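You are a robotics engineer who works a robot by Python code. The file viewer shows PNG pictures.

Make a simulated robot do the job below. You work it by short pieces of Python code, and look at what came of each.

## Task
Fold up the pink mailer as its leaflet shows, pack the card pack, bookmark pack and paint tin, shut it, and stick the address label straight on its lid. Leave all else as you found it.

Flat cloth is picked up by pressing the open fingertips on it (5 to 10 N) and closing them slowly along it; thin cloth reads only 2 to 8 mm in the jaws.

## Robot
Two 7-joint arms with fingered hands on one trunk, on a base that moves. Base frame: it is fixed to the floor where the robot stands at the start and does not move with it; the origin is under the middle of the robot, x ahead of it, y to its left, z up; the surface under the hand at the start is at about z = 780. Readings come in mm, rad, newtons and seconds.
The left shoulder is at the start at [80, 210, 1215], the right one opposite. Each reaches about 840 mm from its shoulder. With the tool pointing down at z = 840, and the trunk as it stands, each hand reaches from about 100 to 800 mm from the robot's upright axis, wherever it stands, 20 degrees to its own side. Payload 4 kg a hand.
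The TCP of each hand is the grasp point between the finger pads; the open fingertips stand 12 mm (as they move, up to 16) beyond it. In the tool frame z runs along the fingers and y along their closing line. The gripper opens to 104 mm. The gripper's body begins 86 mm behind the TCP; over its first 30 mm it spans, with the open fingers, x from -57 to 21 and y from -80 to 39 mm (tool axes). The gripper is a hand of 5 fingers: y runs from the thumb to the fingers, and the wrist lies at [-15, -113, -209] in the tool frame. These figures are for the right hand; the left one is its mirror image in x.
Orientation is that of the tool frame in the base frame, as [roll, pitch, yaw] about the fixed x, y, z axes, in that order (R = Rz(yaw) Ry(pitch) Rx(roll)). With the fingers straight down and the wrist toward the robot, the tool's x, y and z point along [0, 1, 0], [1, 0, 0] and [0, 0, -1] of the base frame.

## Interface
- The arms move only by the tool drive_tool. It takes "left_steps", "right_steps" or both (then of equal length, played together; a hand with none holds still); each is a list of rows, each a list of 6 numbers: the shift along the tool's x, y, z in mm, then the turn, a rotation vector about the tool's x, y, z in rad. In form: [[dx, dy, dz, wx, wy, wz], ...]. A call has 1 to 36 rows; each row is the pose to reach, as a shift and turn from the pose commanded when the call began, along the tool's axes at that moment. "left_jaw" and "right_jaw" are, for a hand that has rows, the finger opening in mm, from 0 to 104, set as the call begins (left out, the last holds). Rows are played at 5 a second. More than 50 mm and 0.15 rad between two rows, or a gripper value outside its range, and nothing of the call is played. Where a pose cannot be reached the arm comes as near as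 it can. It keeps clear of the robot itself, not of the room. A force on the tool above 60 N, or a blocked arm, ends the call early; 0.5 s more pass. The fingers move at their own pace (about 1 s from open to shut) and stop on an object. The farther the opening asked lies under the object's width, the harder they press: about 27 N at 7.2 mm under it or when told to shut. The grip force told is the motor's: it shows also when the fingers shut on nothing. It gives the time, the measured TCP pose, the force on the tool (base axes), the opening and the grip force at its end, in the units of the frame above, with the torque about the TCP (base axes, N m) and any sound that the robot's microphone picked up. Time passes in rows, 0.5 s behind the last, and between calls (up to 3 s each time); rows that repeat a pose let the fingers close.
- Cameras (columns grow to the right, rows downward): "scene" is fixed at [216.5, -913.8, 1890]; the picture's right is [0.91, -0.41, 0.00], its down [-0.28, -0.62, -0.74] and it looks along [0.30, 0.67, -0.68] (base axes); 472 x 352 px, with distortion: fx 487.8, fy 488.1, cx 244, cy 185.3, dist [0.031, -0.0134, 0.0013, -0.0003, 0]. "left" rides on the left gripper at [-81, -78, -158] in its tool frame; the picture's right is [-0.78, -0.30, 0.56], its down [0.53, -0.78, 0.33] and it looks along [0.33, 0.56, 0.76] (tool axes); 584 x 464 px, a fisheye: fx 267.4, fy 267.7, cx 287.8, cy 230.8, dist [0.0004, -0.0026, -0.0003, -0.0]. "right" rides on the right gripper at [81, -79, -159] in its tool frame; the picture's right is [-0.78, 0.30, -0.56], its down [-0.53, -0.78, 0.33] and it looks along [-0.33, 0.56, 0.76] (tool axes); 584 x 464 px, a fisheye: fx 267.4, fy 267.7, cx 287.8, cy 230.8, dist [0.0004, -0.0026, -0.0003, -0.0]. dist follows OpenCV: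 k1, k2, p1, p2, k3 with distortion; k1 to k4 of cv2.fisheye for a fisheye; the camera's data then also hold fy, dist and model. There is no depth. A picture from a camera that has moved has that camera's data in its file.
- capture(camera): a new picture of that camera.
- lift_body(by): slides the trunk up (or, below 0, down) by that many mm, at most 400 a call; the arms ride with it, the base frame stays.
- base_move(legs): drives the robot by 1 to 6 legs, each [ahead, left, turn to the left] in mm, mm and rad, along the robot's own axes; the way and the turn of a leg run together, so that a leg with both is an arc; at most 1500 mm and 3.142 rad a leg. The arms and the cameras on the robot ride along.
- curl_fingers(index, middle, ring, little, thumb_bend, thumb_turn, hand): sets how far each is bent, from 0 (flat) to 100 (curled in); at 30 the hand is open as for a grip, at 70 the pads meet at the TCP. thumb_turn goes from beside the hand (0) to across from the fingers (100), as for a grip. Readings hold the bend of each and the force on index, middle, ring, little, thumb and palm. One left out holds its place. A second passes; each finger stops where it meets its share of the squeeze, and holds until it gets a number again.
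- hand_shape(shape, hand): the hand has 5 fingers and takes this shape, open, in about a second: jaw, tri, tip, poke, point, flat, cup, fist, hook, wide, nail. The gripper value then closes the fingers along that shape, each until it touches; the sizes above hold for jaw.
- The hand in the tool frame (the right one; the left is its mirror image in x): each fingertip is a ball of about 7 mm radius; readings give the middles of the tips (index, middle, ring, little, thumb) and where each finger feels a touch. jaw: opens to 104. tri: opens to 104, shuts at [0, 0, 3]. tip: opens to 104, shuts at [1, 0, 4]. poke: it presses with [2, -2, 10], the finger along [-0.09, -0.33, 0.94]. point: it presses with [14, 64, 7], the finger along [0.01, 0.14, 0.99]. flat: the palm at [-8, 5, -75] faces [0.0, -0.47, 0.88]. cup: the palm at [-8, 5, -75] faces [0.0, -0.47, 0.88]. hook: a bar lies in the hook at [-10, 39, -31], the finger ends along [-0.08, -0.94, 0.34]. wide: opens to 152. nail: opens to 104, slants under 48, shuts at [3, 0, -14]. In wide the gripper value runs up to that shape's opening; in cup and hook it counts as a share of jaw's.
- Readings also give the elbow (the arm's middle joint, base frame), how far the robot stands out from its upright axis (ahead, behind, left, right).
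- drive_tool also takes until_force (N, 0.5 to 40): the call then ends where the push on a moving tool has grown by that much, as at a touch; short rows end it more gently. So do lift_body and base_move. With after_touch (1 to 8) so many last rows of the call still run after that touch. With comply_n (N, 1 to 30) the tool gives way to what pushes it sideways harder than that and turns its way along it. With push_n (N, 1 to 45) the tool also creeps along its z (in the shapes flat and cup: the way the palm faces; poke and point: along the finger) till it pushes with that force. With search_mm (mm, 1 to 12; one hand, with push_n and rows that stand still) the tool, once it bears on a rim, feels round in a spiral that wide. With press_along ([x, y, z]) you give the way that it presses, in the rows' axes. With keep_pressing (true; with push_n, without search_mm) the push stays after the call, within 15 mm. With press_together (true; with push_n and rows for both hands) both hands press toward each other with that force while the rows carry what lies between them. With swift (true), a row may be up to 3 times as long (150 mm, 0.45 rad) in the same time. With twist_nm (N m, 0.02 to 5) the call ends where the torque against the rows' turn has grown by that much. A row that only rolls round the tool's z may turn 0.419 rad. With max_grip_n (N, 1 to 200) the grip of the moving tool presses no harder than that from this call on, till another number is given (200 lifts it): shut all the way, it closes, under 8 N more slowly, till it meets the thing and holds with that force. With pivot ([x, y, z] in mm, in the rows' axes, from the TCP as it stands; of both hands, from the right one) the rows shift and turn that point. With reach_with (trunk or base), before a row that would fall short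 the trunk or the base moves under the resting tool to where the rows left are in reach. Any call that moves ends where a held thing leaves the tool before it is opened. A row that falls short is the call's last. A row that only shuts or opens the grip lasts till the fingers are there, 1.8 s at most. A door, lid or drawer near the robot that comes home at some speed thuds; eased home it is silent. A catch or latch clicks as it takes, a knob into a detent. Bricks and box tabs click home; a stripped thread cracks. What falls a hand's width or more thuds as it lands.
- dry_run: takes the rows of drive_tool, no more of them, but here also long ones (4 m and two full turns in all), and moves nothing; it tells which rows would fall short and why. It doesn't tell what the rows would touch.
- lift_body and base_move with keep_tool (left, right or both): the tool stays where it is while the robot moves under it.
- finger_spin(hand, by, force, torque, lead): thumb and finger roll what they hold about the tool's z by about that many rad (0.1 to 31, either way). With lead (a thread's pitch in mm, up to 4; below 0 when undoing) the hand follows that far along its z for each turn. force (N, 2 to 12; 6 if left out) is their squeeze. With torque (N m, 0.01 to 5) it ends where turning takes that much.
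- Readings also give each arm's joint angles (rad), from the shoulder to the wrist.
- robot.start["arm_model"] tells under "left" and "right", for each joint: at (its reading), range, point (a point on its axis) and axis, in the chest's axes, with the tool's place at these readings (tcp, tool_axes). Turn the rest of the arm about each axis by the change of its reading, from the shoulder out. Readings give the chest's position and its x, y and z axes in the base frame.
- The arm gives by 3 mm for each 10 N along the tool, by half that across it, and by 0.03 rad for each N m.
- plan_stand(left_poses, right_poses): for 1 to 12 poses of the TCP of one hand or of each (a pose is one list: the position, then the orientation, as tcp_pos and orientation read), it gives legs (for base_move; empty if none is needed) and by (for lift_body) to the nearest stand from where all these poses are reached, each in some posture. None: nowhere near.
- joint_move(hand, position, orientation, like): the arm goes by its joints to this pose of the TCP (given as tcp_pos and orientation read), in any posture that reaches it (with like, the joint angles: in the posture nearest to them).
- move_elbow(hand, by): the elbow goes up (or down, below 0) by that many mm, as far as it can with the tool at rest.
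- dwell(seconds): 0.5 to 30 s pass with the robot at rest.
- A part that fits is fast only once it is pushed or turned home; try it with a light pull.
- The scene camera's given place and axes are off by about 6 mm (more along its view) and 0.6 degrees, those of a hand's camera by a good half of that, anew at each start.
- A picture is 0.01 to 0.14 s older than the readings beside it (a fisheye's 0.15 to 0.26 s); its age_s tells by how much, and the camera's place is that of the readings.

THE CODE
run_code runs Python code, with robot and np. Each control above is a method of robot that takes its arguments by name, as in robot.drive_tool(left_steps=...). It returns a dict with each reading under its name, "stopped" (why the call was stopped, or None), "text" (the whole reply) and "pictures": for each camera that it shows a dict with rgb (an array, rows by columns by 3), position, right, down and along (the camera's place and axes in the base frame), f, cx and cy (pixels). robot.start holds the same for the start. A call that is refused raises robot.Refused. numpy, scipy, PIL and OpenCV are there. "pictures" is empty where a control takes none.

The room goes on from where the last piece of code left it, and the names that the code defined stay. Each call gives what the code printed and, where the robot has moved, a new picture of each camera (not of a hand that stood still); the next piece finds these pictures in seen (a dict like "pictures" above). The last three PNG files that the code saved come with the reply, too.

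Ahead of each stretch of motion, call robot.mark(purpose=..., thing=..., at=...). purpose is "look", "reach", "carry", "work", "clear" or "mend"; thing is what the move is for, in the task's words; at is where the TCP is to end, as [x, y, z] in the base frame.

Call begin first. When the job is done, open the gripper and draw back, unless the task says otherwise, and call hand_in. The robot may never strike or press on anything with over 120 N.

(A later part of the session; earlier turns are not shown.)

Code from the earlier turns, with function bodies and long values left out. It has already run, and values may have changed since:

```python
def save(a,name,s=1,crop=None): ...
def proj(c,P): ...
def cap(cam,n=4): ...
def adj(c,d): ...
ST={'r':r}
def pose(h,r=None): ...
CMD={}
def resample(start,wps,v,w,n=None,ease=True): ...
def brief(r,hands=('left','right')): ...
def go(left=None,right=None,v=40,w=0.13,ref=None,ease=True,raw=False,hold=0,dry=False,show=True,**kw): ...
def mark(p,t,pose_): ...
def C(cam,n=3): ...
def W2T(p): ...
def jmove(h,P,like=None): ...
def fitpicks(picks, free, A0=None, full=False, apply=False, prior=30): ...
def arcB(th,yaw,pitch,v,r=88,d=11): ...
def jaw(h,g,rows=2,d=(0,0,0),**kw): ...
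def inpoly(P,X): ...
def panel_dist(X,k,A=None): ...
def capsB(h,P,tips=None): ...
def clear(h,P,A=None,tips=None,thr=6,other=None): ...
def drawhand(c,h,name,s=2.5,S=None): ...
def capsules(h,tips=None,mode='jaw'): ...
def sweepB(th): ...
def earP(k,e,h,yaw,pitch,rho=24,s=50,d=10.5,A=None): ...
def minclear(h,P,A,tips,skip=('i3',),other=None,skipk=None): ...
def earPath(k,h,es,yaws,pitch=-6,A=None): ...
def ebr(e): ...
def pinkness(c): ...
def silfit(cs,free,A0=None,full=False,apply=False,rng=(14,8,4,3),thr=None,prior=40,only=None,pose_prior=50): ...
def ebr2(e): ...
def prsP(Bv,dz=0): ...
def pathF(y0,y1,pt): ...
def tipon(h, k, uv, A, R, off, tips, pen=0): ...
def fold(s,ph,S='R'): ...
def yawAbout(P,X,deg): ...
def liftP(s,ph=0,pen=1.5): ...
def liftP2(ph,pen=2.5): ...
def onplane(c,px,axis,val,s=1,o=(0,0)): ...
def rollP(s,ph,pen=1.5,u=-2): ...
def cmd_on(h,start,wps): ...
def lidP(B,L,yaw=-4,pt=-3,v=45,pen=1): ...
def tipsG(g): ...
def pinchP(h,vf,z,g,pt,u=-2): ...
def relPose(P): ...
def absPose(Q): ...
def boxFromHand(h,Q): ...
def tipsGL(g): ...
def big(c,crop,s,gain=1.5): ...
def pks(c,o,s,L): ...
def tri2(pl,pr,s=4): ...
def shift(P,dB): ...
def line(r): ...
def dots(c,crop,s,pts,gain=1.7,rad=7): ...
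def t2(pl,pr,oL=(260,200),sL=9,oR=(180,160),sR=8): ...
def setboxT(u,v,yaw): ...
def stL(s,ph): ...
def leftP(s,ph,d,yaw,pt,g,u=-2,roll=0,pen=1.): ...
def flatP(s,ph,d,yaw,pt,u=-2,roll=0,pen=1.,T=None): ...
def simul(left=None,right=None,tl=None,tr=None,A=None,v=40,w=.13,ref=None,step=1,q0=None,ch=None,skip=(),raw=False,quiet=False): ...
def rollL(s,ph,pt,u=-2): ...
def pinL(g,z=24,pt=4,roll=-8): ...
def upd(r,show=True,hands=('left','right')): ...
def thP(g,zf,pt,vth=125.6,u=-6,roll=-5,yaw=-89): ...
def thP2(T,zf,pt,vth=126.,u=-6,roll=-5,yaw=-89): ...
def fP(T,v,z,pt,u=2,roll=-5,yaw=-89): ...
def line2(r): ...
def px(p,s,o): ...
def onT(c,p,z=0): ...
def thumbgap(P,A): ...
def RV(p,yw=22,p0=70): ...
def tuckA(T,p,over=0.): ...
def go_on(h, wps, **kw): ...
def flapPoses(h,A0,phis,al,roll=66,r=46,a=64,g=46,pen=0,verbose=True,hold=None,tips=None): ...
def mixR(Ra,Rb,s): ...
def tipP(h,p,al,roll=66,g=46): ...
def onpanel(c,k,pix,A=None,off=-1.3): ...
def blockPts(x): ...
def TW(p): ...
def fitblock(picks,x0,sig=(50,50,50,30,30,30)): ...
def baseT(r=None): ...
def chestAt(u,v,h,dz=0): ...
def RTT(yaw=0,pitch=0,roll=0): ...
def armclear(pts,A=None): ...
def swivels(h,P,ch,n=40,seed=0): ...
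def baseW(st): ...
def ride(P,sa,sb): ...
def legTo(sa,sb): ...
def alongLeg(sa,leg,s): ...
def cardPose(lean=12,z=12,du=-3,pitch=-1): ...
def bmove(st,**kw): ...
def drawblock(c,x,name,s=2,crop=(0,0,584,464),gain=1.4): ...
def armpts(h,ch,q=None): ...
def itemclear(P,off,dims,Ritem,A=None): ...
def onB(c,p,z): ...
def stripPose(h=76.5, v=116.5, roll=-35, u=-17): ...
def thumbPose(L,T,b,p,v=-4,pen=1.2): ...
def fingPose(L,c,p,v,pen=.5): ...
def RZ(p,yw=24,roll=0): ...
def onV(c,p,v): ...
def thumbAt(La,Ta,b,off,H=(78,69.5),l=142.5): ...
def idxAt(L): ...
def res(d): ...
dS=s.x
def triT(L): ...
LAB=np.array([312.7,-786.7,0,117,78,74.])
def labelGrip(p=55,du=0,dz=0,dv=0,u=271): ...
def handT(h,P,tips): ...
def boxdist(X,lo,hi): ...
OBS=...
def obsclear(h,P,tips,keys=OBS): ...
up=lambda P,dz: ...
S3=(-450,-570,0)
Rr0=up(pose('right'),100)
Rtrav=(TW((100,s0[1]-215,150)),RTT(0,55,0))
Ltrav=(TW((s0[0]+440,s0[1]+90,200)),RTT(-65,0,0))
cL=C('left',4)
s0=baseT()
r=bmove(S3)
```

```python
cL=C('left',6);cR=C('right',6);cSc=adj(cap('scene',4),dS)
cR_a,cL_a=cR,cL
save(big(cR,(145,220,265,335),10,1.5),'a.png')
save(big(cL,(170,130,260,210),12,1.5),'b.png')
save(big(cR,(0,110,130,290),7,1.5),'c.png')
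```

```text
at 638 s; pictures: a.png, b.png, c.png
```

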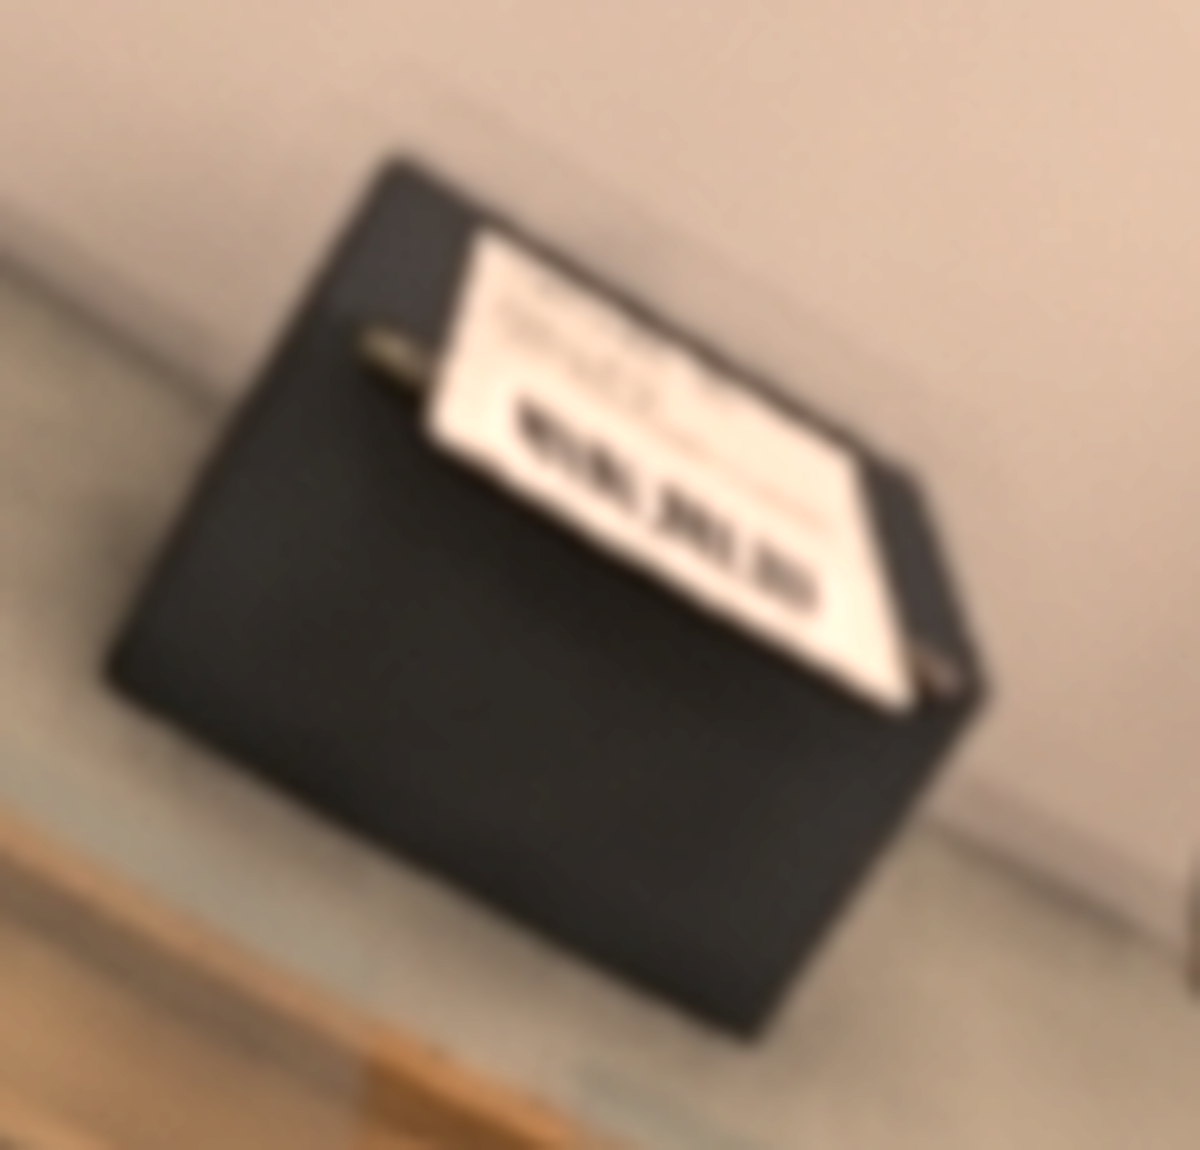

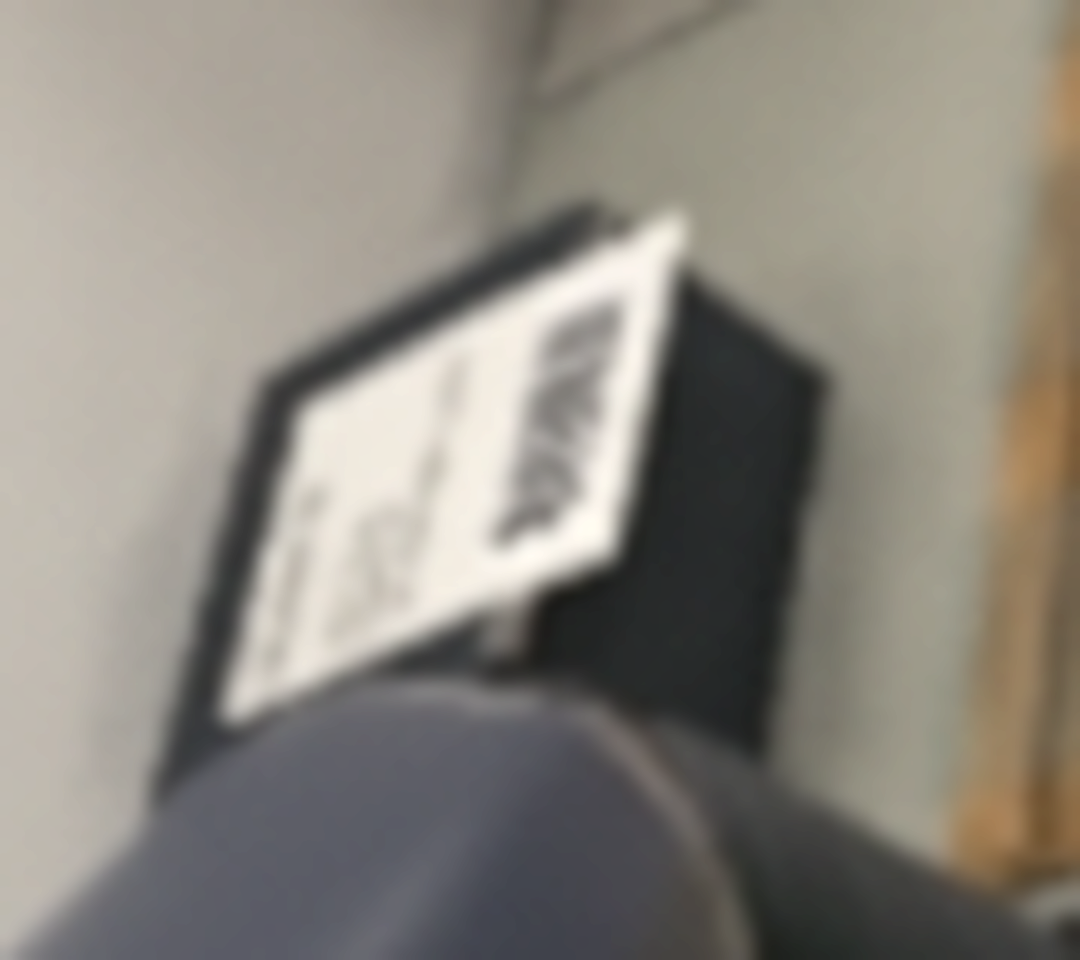

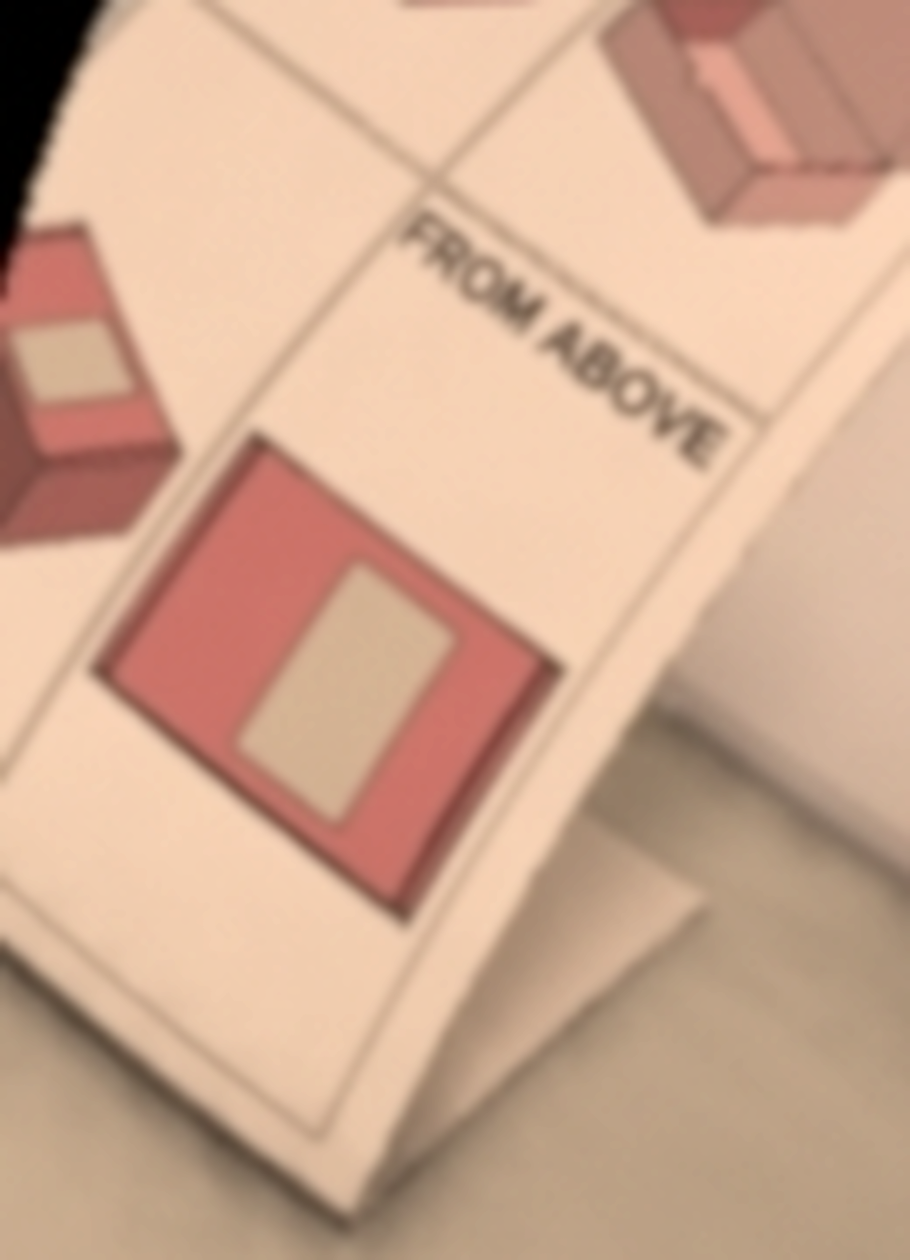

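```python
PR=[(483,232),(855,458),(912,712),(428,432)];PL=[(222,722),(303,402),(685,212),(615,557)]
for a,b in zip(PR,PL):
    print(triT([(cR,*px(a,10,(145,220))),(cL,*px(b,12,(170,130)))]), onT(cR,px(a,10,(145,220)),74).round(1), onT(cL,px(b,12,(170,130)),74).round(1))
# printer corners
print('prn near-right bottom',triT([(cR,*px((752,1045),10,(145,220))),(cL,*px((832,378),12,(170,130)))]))
print('prn near-right top',triT([(cR,*px((990,688),10,(145,220))),(cL,*px((598,200),12,(170,130)))]))
print('prn far-right top',triT([(cR,*px((915,472),10,(145,220))),(cL,*px((262,378),12,(170,130)))]))
print('bar left end',triT([(cR,*px((368,340),10,(145,220))),(cL,*px((503,655),12,(170,130)))]))
save(big(cR,(60,290,440,464),4,1.3),'a.png')
save(big(cL,(240,50,410,215),7,1.3),'b.png')
save(big(cL,(185,315,285,464),8,1.3),'c.png')
```

```text
(array([ 363.9, -750.2,   76.6]), [array([ 0.2, -0.2]), array([0.2, 0.2])]) [ 373.4 -750.7   74. ] [ 369.2 -753.6   74. ]
(array([ 363.5, -827.1,   77. ]), [array([ 0.1, -0.2]), array([0.2, 0.1])]) [ 375.5 -830.    74. ] [ 369.3 -831.5   74. ]
(array([ 252.6, -826.3,   73.8]), [array([ 0. , -0.1]), array([0.1, 0. ])]) [ 251.4 -826.    74. ] [ 252.5 -826.1   74. ]
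(array([ 252.9, -749.2,   73.3]), [array([-0. , -0.1]), array([ 0.1, -0. ])]) [ 250.7 -749.1   74. ] [ 252.1 -748.5   74. ]
prn near-right bottom (array([ 283.9, -844.9,    2.6]), [array([ 0.1, -0.1]), array([0.1, 0.1])])
prn near-right top (array([ 280.5, -843.1,   74.3]), [array([-0.3,  0. ]), array([-0. , -0.2])])
prn far-right top (array([ 385.2, -843.5,   75.8]), [array([ 0.1, -0.2]), array([0.2, 0.1])])
bar left end (array([ 279.5, -738. ,   72.9]), [array([ 0.3, -0.2]), array([0.2, 0.2])])
at 638 s; pictures: a.png, b.png, c.png
```

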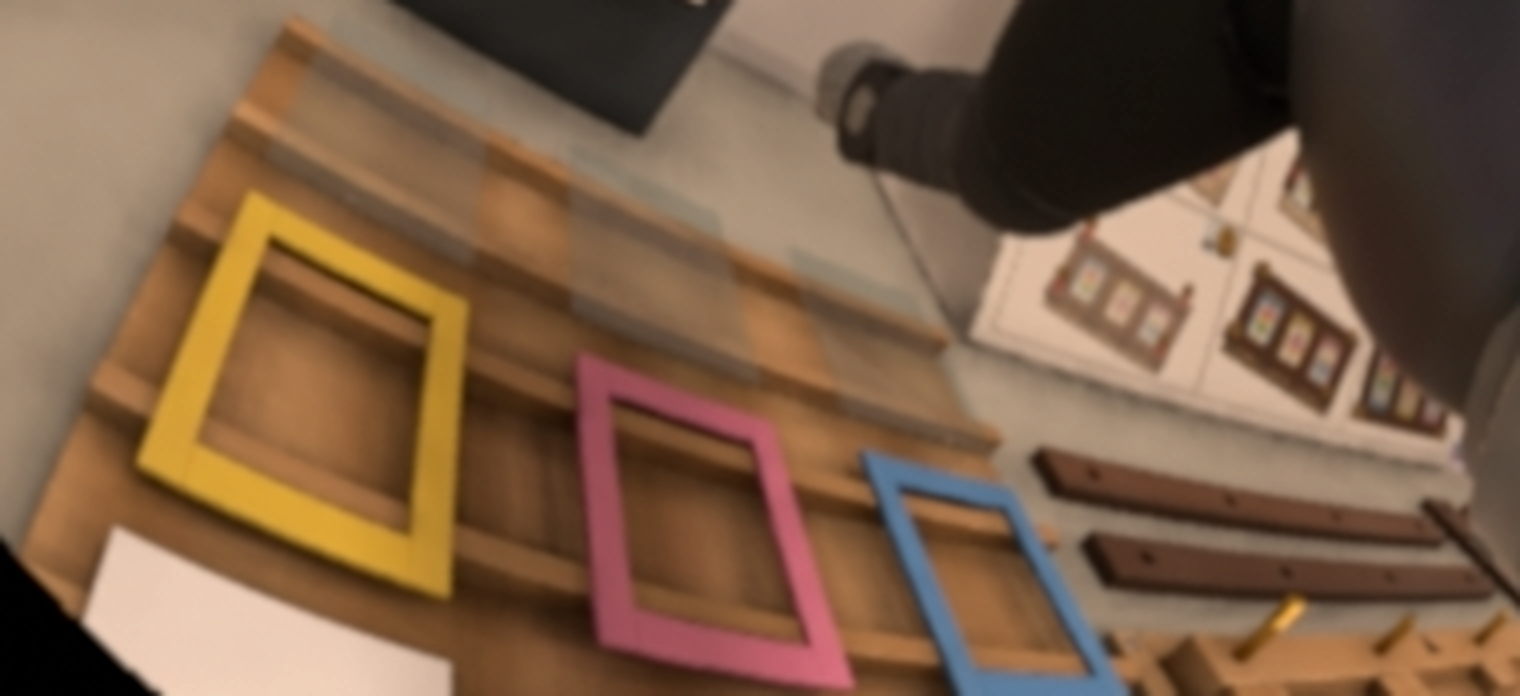

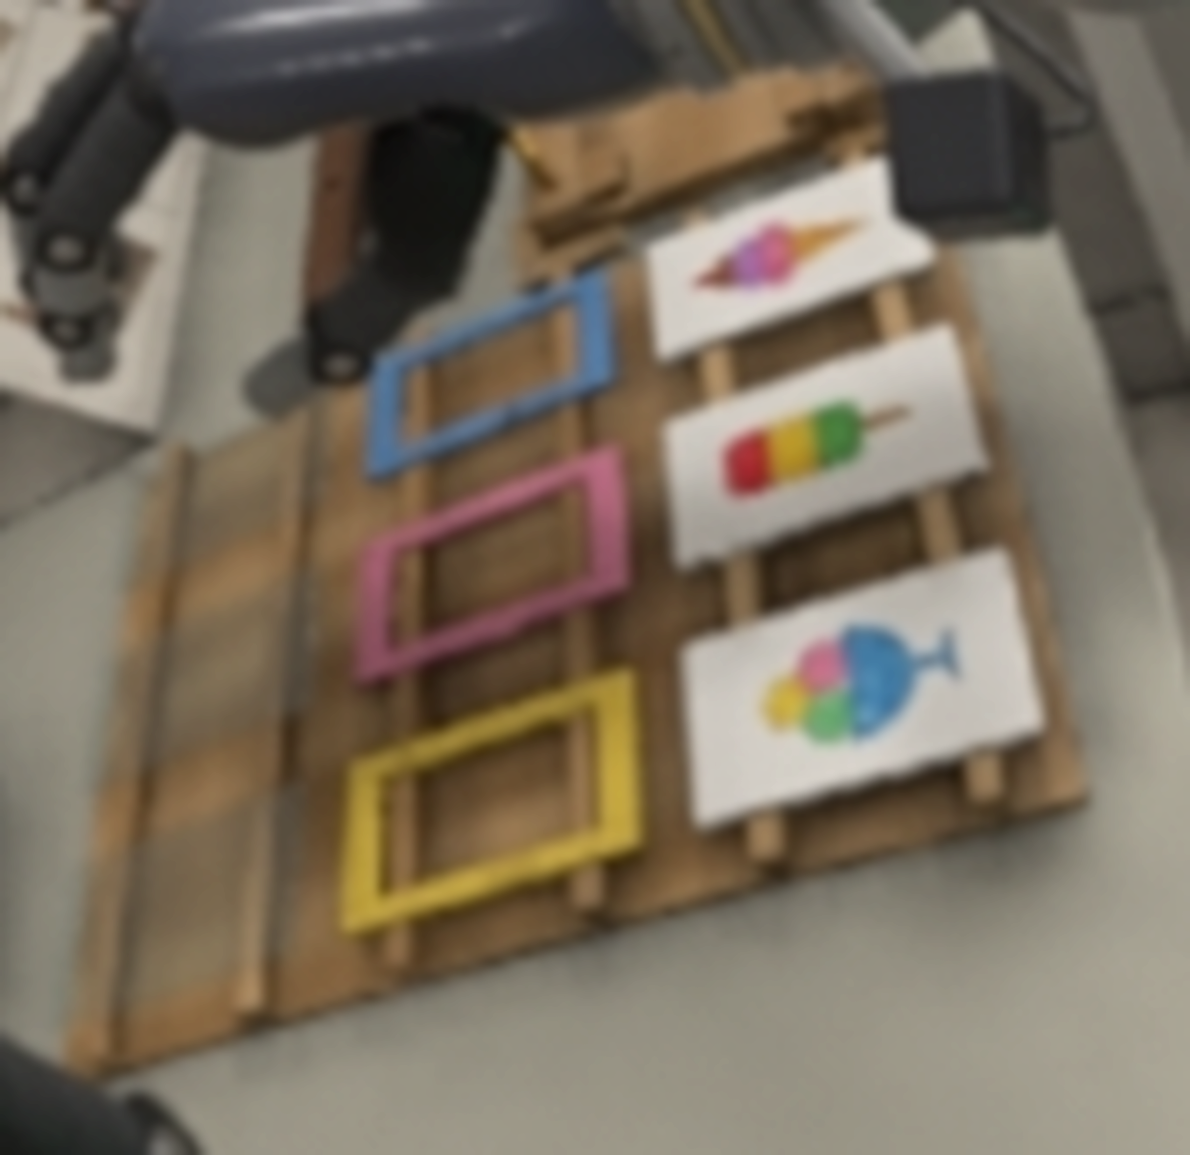

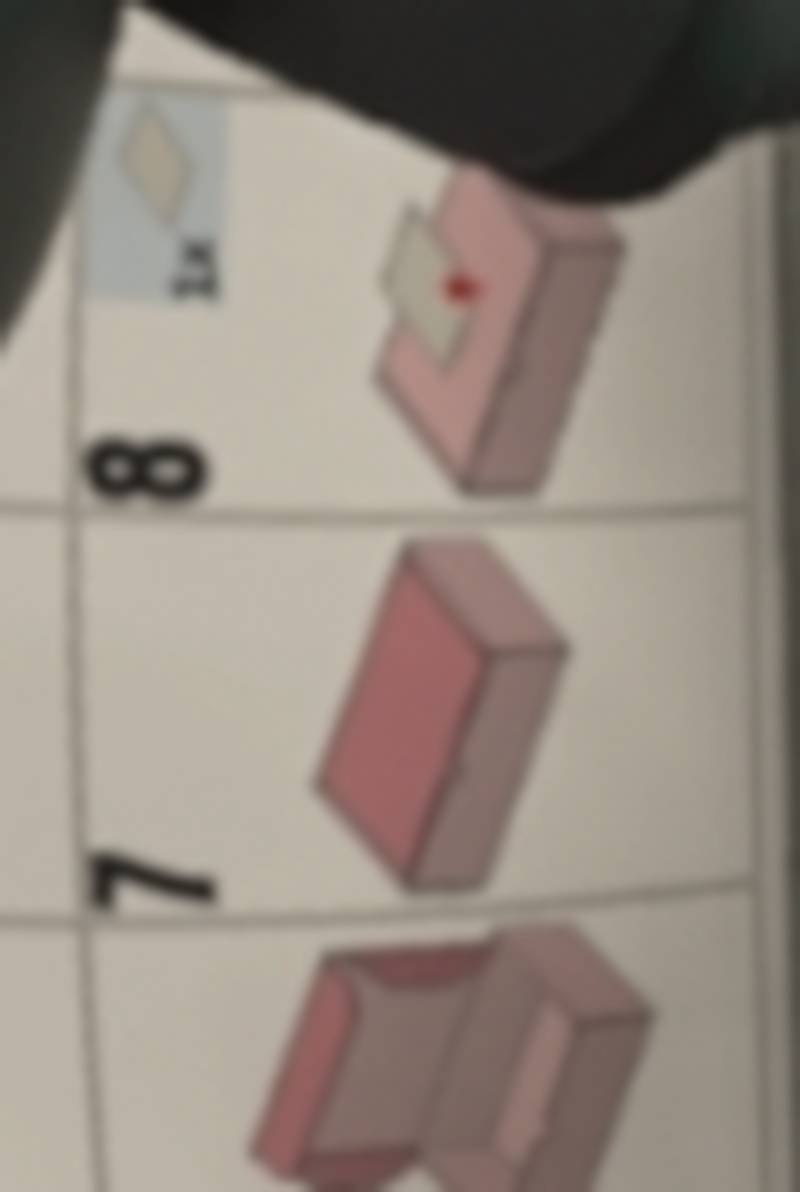

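```python
oR=(60,290);oL=(240,50)
for nm,a,b in [('yellow far-left',(253,190),(343,932)),('yellow far-right',(470,300),(352,765)),('yellow near-right',(450,597),(633,668)),('yellow near-left',(137,465),(642,848)),('pink far-left',(580,355),(353,685)),('pic far-left',(116,527),(700,830)),('pic far-right',(451,662),(682,648)),('slat far left',(290,18),(90,1050)),('slat2 left',(240,103),(250,1000))]:
    print(nm,triT([(cR,*px(a,4,oR)),(cL,*px(b,7,oL))]))
LAB[:]=[310.5,-787.8,0,116,77,73.6]
OBS['bar']=((276,-836,67),(284,-737,73));OBS['printer']=((281,-845,0),(390,-729,73));OBS['label']=((252.5,-826.3,73.3),(369,-749.2,74))
OBS['rack']=((-85,-1100,0),(245,-700,30))
for p in (52,55,58):
  for g in (26,2):
    G=labelGrip(p,dz=-.6,u=268);print(p,g,obsclear('right',G,tipsG(g)))
print([(np.round(a).tolist(),np.round(b).tolist(),r,n) for a,b,r,n in capsules('right',tipsG(26))])
```

```text
yellow far-left (array([ 120.3, -718.5,   16.8]), [array([ 0.3, -0.2]), array([0.2, 0.1])])
yellow far-right (array([ 120.5, -775.7,   16.5]), [array([-0., -0.]), array([0., 0.])])
yellow near-right (array([  32.4, -775.8,   14.8]), [array([ 0.5, -0.5]), array([0.3, 0.2])])
yellow near-left (array([  33. , -717.7,   14.1]), [array([ 0.5, -0.5]), array([0.3, 0.2])])
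pink far-left (array([ 123. , -808.2,   13.3]), [array([ 0.7, -0.5]), array([0.4, 0.3])])
pic far-left (array([  17.3, -717.6,   14.9]), [array([ 0.1, -0. ]), array([0.1, 0.1])])
pic far-right (array([  17.2, -775.8,   15.8]), [array([ 0.7, -0.8]), array([0.4, 0.2])])
slat far left (array([ 207.9, -706.6,   16. ]), [array([ 0.6, -0.4]), array([0.4, 0.3])])
slat2 left (array([ 150.2, -706.2,   16.8]), [array([ 0.2, -0.2]), array([0.2, 0.1])])
52 26 {'printer': (9, 'i3'), 'bar': (9, 'i3'), 'rack': (22, 't3'), 'label': (7, 't3')}
52 2 {'printer': (3, 'i3'), 'bar': (0, 'i3'), 'rack': (33, 't2'), 'label': (-4, 't3')}
55 26 {'printer': (10, 'i3'), 'bar': (10, 'i3'), 'rack': (20, 't2'), 'label': (8, 't3')}
55 2 {'printer': (3, 'i3'), 'bar': (1, 'i3'), 'rack': (27, 'wrist2'), 'label': (-4, 't3')}
58 26 {'printer': (11, 'i3'), 'bar': (11, 'i3'), 'rack': (11, 'wrist2'), 'label': (8, 't3')}
58 2 {'printer': (4, 'i3'), 'bar': (1, 'i3'), 'rack': (11, 'wrist2'), 'label': (-3, 't3')}
[([13.0, 30.0, -78.0], [9.0, 36.0, -35.0], 9.5, 'i1'), ([9.0, 36.0, -35.0], [7.0, 29.0, -10.0], 8.5, 'i2'), ([7.0, 29.0, -10.0], [6.0, 20.0, 4.0], 7, 'i3'), ([13.0, 30.0, -78.0], [2.0, -45.0, -122.0], 14, 'palm'), ([-9.0, 35.0, -77.0], [-10.0, 49.0, -32.0], 9.5, 'm1'), ([-10.0, 49.0, -32.0], [-11.0, 36.0, -6.0], 8.5, 'm2'), ([-11.0, 36.0, -6.0], [-11.0, 20.0, 4.0], 7, 'm3'), ([-9.0, 35.0, -77.0], [-10.0, -45.0, -122.0], 14, 'palm'), ([-30.0, 31.0, -77.0], [-29.0, 47.0, -35.0], 9.5, 'r1'), ([-29.0, 47.0, -35.0], [-28.0, 36.0, -9.0], 8.5, 'r2'), ([-28.0, 36.0, -9.0], [-28.0, 20.0, 0.0], 7, 'r3'), ([-30.0, 31.0, -77.0], [-22.0, -45.0, -122.0], 14, 'palm'), ([-49.0, 22.0, -78.0], [-46.0, 38.0, -46.0], 9.5, 'l1'), ([-46.0, 38.0, -46.0], [-44.0, 33.0, -23.0], 8.5, 'l2'), ([-44.0, 33.0, -23.0], [-43.0, 22.0, -12.0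], 7, 'l3'), ([-49.0, 22.0, -78.0], [-32.0, -45.0, -122.0], 14, 'palm'), ([2.0, -35.0, -92.0], [1.0, -40.0, -50.0], 14, 't1'), ([1.0, -40.0, -50.0], [1.0, -30.0, -16.0], 10, 't2'), ([1.0, -30.0, -16.0], [0.0, -20.0, 3.0], 7.5, 't3'), ([2.0, -35.0, -92.0], [-10.0, -55.0, -125.0], 18, 'thenar'), ([-15.0, -70.0, -152.0], [-15.0, -113.0, -209.0], 41, 'wrist'), ([86.0, -87.0, -170.0], [86.0, -87.0, -171.0], 21, 'cam'), ([80.0, -90.0, -175.0], [20.0, -90.0, -180.0], 7, 'stalk'), ([-15.0, -113.0, -209.0], [-15.0, -155.0, -265.0], 44, 'wrist2')]
at 638 s; pictures: none, as the robot has not moved
```

```python
OBS['rack']=((-85,-1100,0),(245,-700,20))
PG=57
G=labelGrip(PG,dz=-.6,u=267.5)
Pre=labelGrip(PG,dz=1.5,du=-36,u=267.5)
S=resample(CMD['right'],[Pre],32,.13,ease=True)
S=S[:-1]+resample(S[-2],[Pre,G],12,.1,ease=False)
for P in S: print(W2T(P[0]).round(1),obsclear('right',P,tipsG(28)))
d=go(right=S,raw=True,ref=dict(CMD),dry=True)
```

```text
[  93.  -798.1  143.2] {'printer': (185, 'i3'), 'bar': (181, 'i3'), 'rack': (97, 't3'), 'label': (160, 'i3')}
[ 117.6 -795.9  131.3] {'printer': (158, 'i3'), 'bar': (154, 'i3'), 'rack': (85, 't3'), 'label': (133, 'i3')}
[ 142.3 -793.6  119.4] {'printer': (131, 'i3'), 'bar': (126, 'i3'), 'rack': (73, 't3'), 'label': (106, 'i3')}
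[ 166.9 -791.4  107.5] {'printer': (104, 'i3'), 'bar': (99, 'i3'), 'rack': (61, 't2'), 'label': (79, 'i3')}
[ 191.6 -789.2   95.6] {'printer': (76, 'i3'), 'bar': (72, 'i3'), 'rack': (49, 't2'), 'label': (52, 'i3')}
[ 216.2 -786.9   83.7] {'printer': (49, 'i3'), 'bar': (45, 'i3'), 'rack': (35, 'wrist2'), 'label': (26, 'i3')}
[ 225.2 -786.1   79.3] {'printer': (39, 'i3'), 'bar': (35, 'i3'), 'rack': (30, 'wrist2'), 'label': (17, 'i3')}
[ 234.7 -785.8   77.3] {'printer': (30, 'i3'), 'bar': (26, 'i3'), 'rack': (28, 'wrist2'), 'label': (12, 'i3')}
[ 244.7 -785.8   76.8] {'printer': (22, 'i3'), 'bar': (18, 'i3'), 'rack': (27, 'wrist2'), 'label': (11, 'i3')}
[ 254.6 -785.8   76.2] {'printer': (15, 'i3'), 'bar': (13, 'i3'), 'rack': (27, 'wrist2'), 'label': (10, 't3')}
[ 264.6 -785.8   75.6] {'printer': (11, 'i3'), 'bar': (11, 'i3'), 'rack': (26, 'wrist2'), 'label': (9, 't3')}
11 rows: every row is in reach
right fingertips at the last pose, as now bent (base frame): [[815.0, -391.0, 872.0], [817.0, -407.0, 873.0], [816.0, -424.0, 876.0], [808.0, -439.0, 884.0], [791.0, -399.0, 836.0]]
at 638 s; pictures: scene
```

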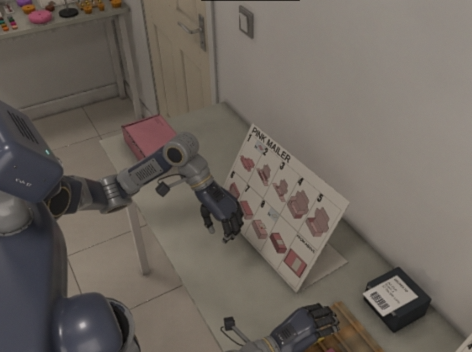

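```python
mark('reach','address label',G)
r=go(right=S,raw=True,ref=dict(CMD))
print(W2T(pose('right')[0]).round(1),W2T(G[0]).round(1))
cL=C('left',4);cR=C('right',4)
save(big(cR,(170,170,400,380),5,1.2),'a.png')
save(big(cL,(170,110,290,210),9,1.4),'b.png')
```

```text
t 640.4 stopped: None {}
  right tcpB [206.9, -948.9, 76.5] F(B) [-1.0, 0.5, -0.1] ff [0.0, 0.1, 0.0, 0.0, 0.0, 0.0] gap 30.0 grip 0.0
     tips [[221.8, -942.9, 92.1], [222.5, -960.6, 92.6], [219.6, -976.5, 95.9], [210.4, -990.3, 104.5], [197.4, -949.2, 55.2]] elbowB [-222.0, -1116.0, 271.0] q [0.59, 1.07, -2.05, 0.99, -1.01, -0.9, 2.53]
   ["right joints allow a turn about the tool's z of: [5.061, -1.745]"]
[ 263.6 -785.9   76.5] [ 264.6 -785.8   75.6]
at 640 s; pictures: scene, right, a.png, b.png
```

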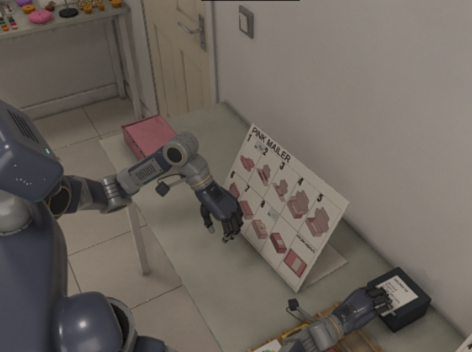

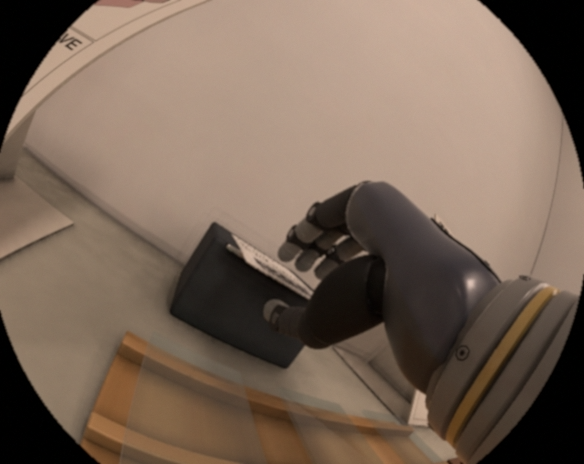

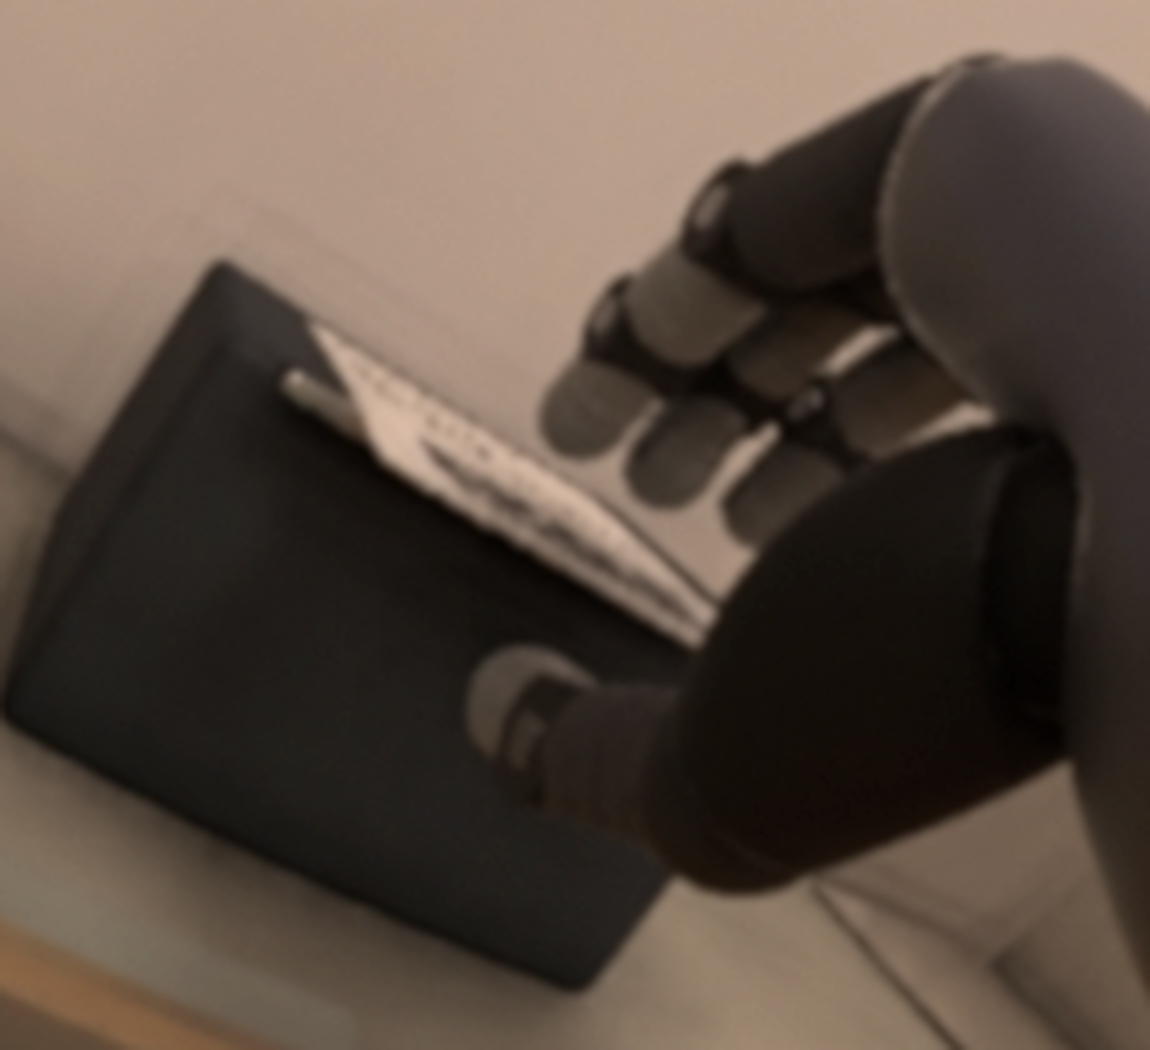

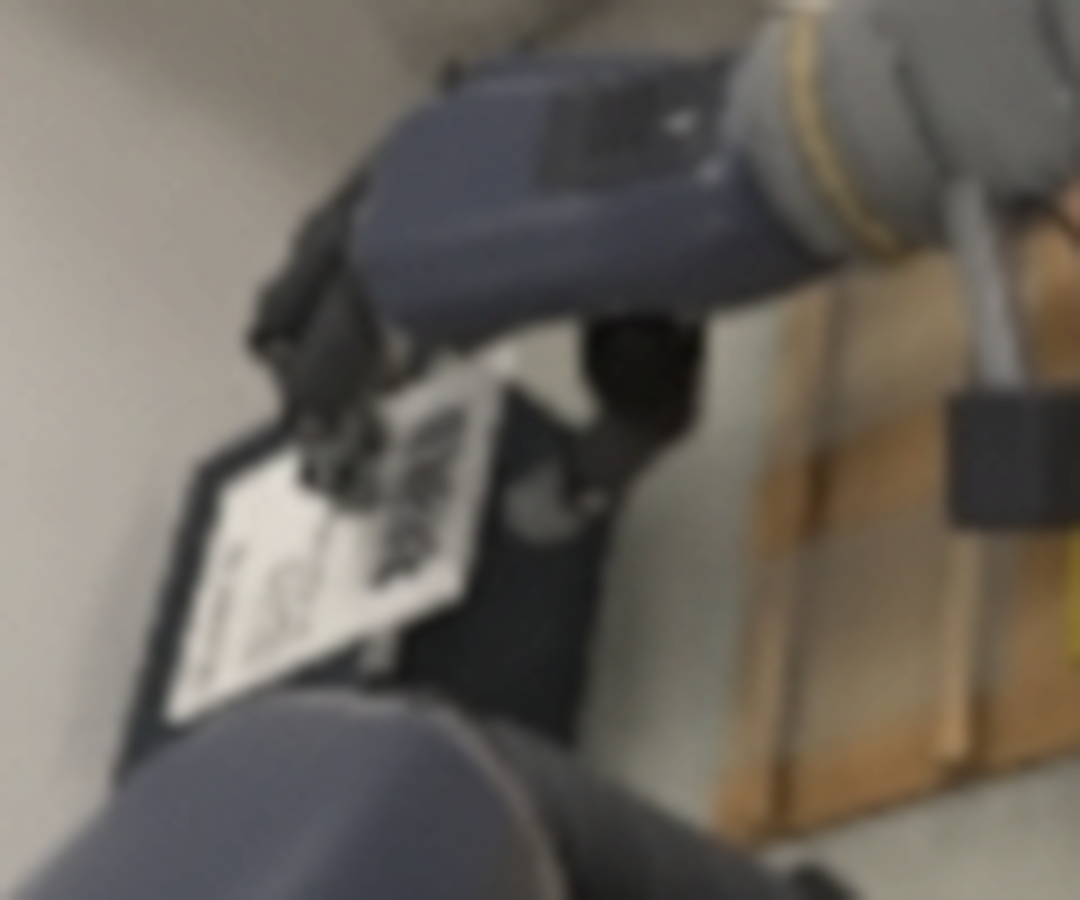

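```python
o=(170,170)
print('near-left',triT([(cR,*px((378,456),5,o)),(cR_a,*px((428,432),10,(145,220))),(cL_a,*px((615,557),12,(170,130)))]))
print('near-left RR',triT([(cR,*px((378,456),5,o)),(cR_a,*px((428,432),10,(145,220)))]))
print('far-left',triT([(cR,*px((305,320),5,o)),(cR_a,*px((483,232),10,(145,220))),(cL_a,*px((222,722),12,(170,130)))]))
print('bar',triT([(cR,*px((290,385),5,o)),(cR_a,*px((368,340),10,(145,220))),(cL_a,*px((503,655),12,(170,130)))]))
print('prn near-left bottom',onT(cR,px((3,712),5,o),0).round(1),'near right',onT(cR,px((578,992),5,o),0).round(1))
p,R=pose('right');print('pinch',W2T(p+R@[0,0,3.5]).round(1))
print('tips shut',W2T(p+tipsG(1.5)@R.T).round(1))
print('tips proj',((proj(cR,p+np.array(ST['r']['right_fingertips'])@R.T)-o+.5)*5).round())
```

```text
near-left (array([ 252.5, -749.1,   73.7]), [array([-0.3,  0.5]), array([-0. , -0.3]), array([ 0. , -0.1])])
near-left RR (array([ 251.3, -748.9,   74. ]), [array([0.1, 0.5]), array([-0.1, -0.2])])
far-left (array([ 365.6, -750.8,   75.5]), [array([ 0.4, -0.7]), array([0.2, 0.3]), array([0.2, 0.3])])
bar (array([ 280.3, -738.9,   72.4]), [array([-1.2, -1. ]), array([0.7, 0.2]), array([0.2, 0.1])])
prn near-left bottom [ 293.3 -730.9    0. ] near right [ 288.6 -846.7    0. ]
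pinch [ 266.6 -785.9   74.6]
tips shut [[ 271.5 -779.9   80.9]
 [ 271.3 -796.9   81.1]
 [ 268.2 -813.4   83.2]
 [ 258.6 -828.8   91.2]
 [ 261.4 -785.6   68.3]]
tips proj [[589. 416.]
 [678. 470.]
 [771. 506.]
 [888. 518.]
 [529. 703.]]
at 640 s; pictures: none, as the robot has not moved
```

```python
G2=(CMD['right'][0]+TW((2.5,0,-0.8))-TW((0,0,0)),CMD['right'][1])
mark('reach','address label',G2)
r=go(right=[G2]*5,raw=True,ref=dict(CMD),right_jaw=0,max_grip_n=6)
print(r['text'])
cL=C('left',4);cR=C('right',4)
save(big(cR,(170,170,400,380),5,1.2),'a.png')
save(big(cL,(170,110,290,210),9,1.4),'b.png')
```

```text
t 641.9 stopped: None {}
  right tcpB [210.2, -947.5, 77.4] F(B) [3.0, 1.5, 4.0] ff [2.4, 1.3, 3.6, 0.0, 3.2, 0.1] gap 1.5 grip 6.1
     tips [[216.9, -941.2, 81.3], [217.6, -958.7, 82.2], [214.8, -975.8, 80.0], [202.2, -989.9, 87.9], [207.5, -947.8, 66.8]] elbowB [-220.0, -1113.0, 271.0] q [0.58, 1.07, -2.05, 0.98, -1.01, -0.9, 2.54]
   ['right_touch: [[6.6, 3.2, 6.7], [-13.5, 4.1, 8.7], [-30.3, 1.7, 6.2], -, [0.4, -8.8, -9.8]]', "right joints allow a turn about the tool's z of: [5.061, -1.745]"]
clock: 641.9
left_tcp_pos: [494.2, -130.9, 982.1]
left_orientation: [-3.139, -0.001, 0.517]
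left_contact_force: [-0.4, 0.0, 0.3]
left_mean force: [-0.21, -0.14, -0.01]
left_torque: [0.01, -0.01, 0.02]
left_finger_gap: 29.6
left_grasp_force: 0.0
left_shape: jaw
left_bend: [59.0, 59.0, 59.0, 58.0, 58.0, 100.0]
left_finger forces: [0.1, 0.0, 0.1, 0.0, 0.0, 0.0]
left_fingertips: [[-6.0, 22.5, 3.8], [11.8, 22.2, 4.2], [26.8, 21.8, 0.2], [42.5, 25.2, -11.8], [0.3, -23.0, 3.5]]
left_joint angles: [0.658, 0.888, -0.908, 1.873, 1.171, -1.665, -0.316]
left_elbow: [280.5, 118.7, 990.4]
right_tcp_pos: [803.5, -396.5, 857.9]
right_orientation: [2.144, 0.004, 1.674]
right_contact_force: [2.8, 1.8, 4.0]
right_mean force: [-0.01, 0.02, 1.16]
right_torque: [-0.13, -0.11, 0.03]
right_finger_gap: 1.5
right_grasp_force: 6.1
right_shape: jaw
right_bend: [69.0, 70.0, 70.0, 71.0, 69.0, 100.0]
right_finger forces: [2.4, 1.3, 3.6, 0.0, 3.2, 0.1]
right_fingertips: [[6.3, 6.9, 3.5], [-11.2, 8.0, 3.7], [-28.3, 4.6, 2.5], [-42.4, 4.3, -12.3], [-0.2, -10.3, 3.5]]
right_touch: [[6.6, 3.2, 6.7], [-13.5, 4.1, 8.7], [-30.3, 1.7, 6.2], -, [0.4, -8.8, -9.8]]
right_joint angles: [0.578, 1.072, -2.046, 0.976, -1.011, -0.902, 2.539]
right_elbow: [392.2, -605.5, 1051.3]
right joints allow a turn about the tool's z of: [5.061, -1.745]
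trunk travel left (down, up): [-564.0, 276.0]
robot x, y, heading: [64.2, -260.1, 0.086]
stands out: [743.0, 270.0, 433.0, 438.0]
chest position: [67.6, -261.4, 1188.4]
chest axes: [[0.996, 0.0898, -0.0023], [-0.0898, 0.996, -0.0001], [0.0023, 0.0003, 1.0]]
at 642 s; pictures: scene, right, a.png, b.png
```

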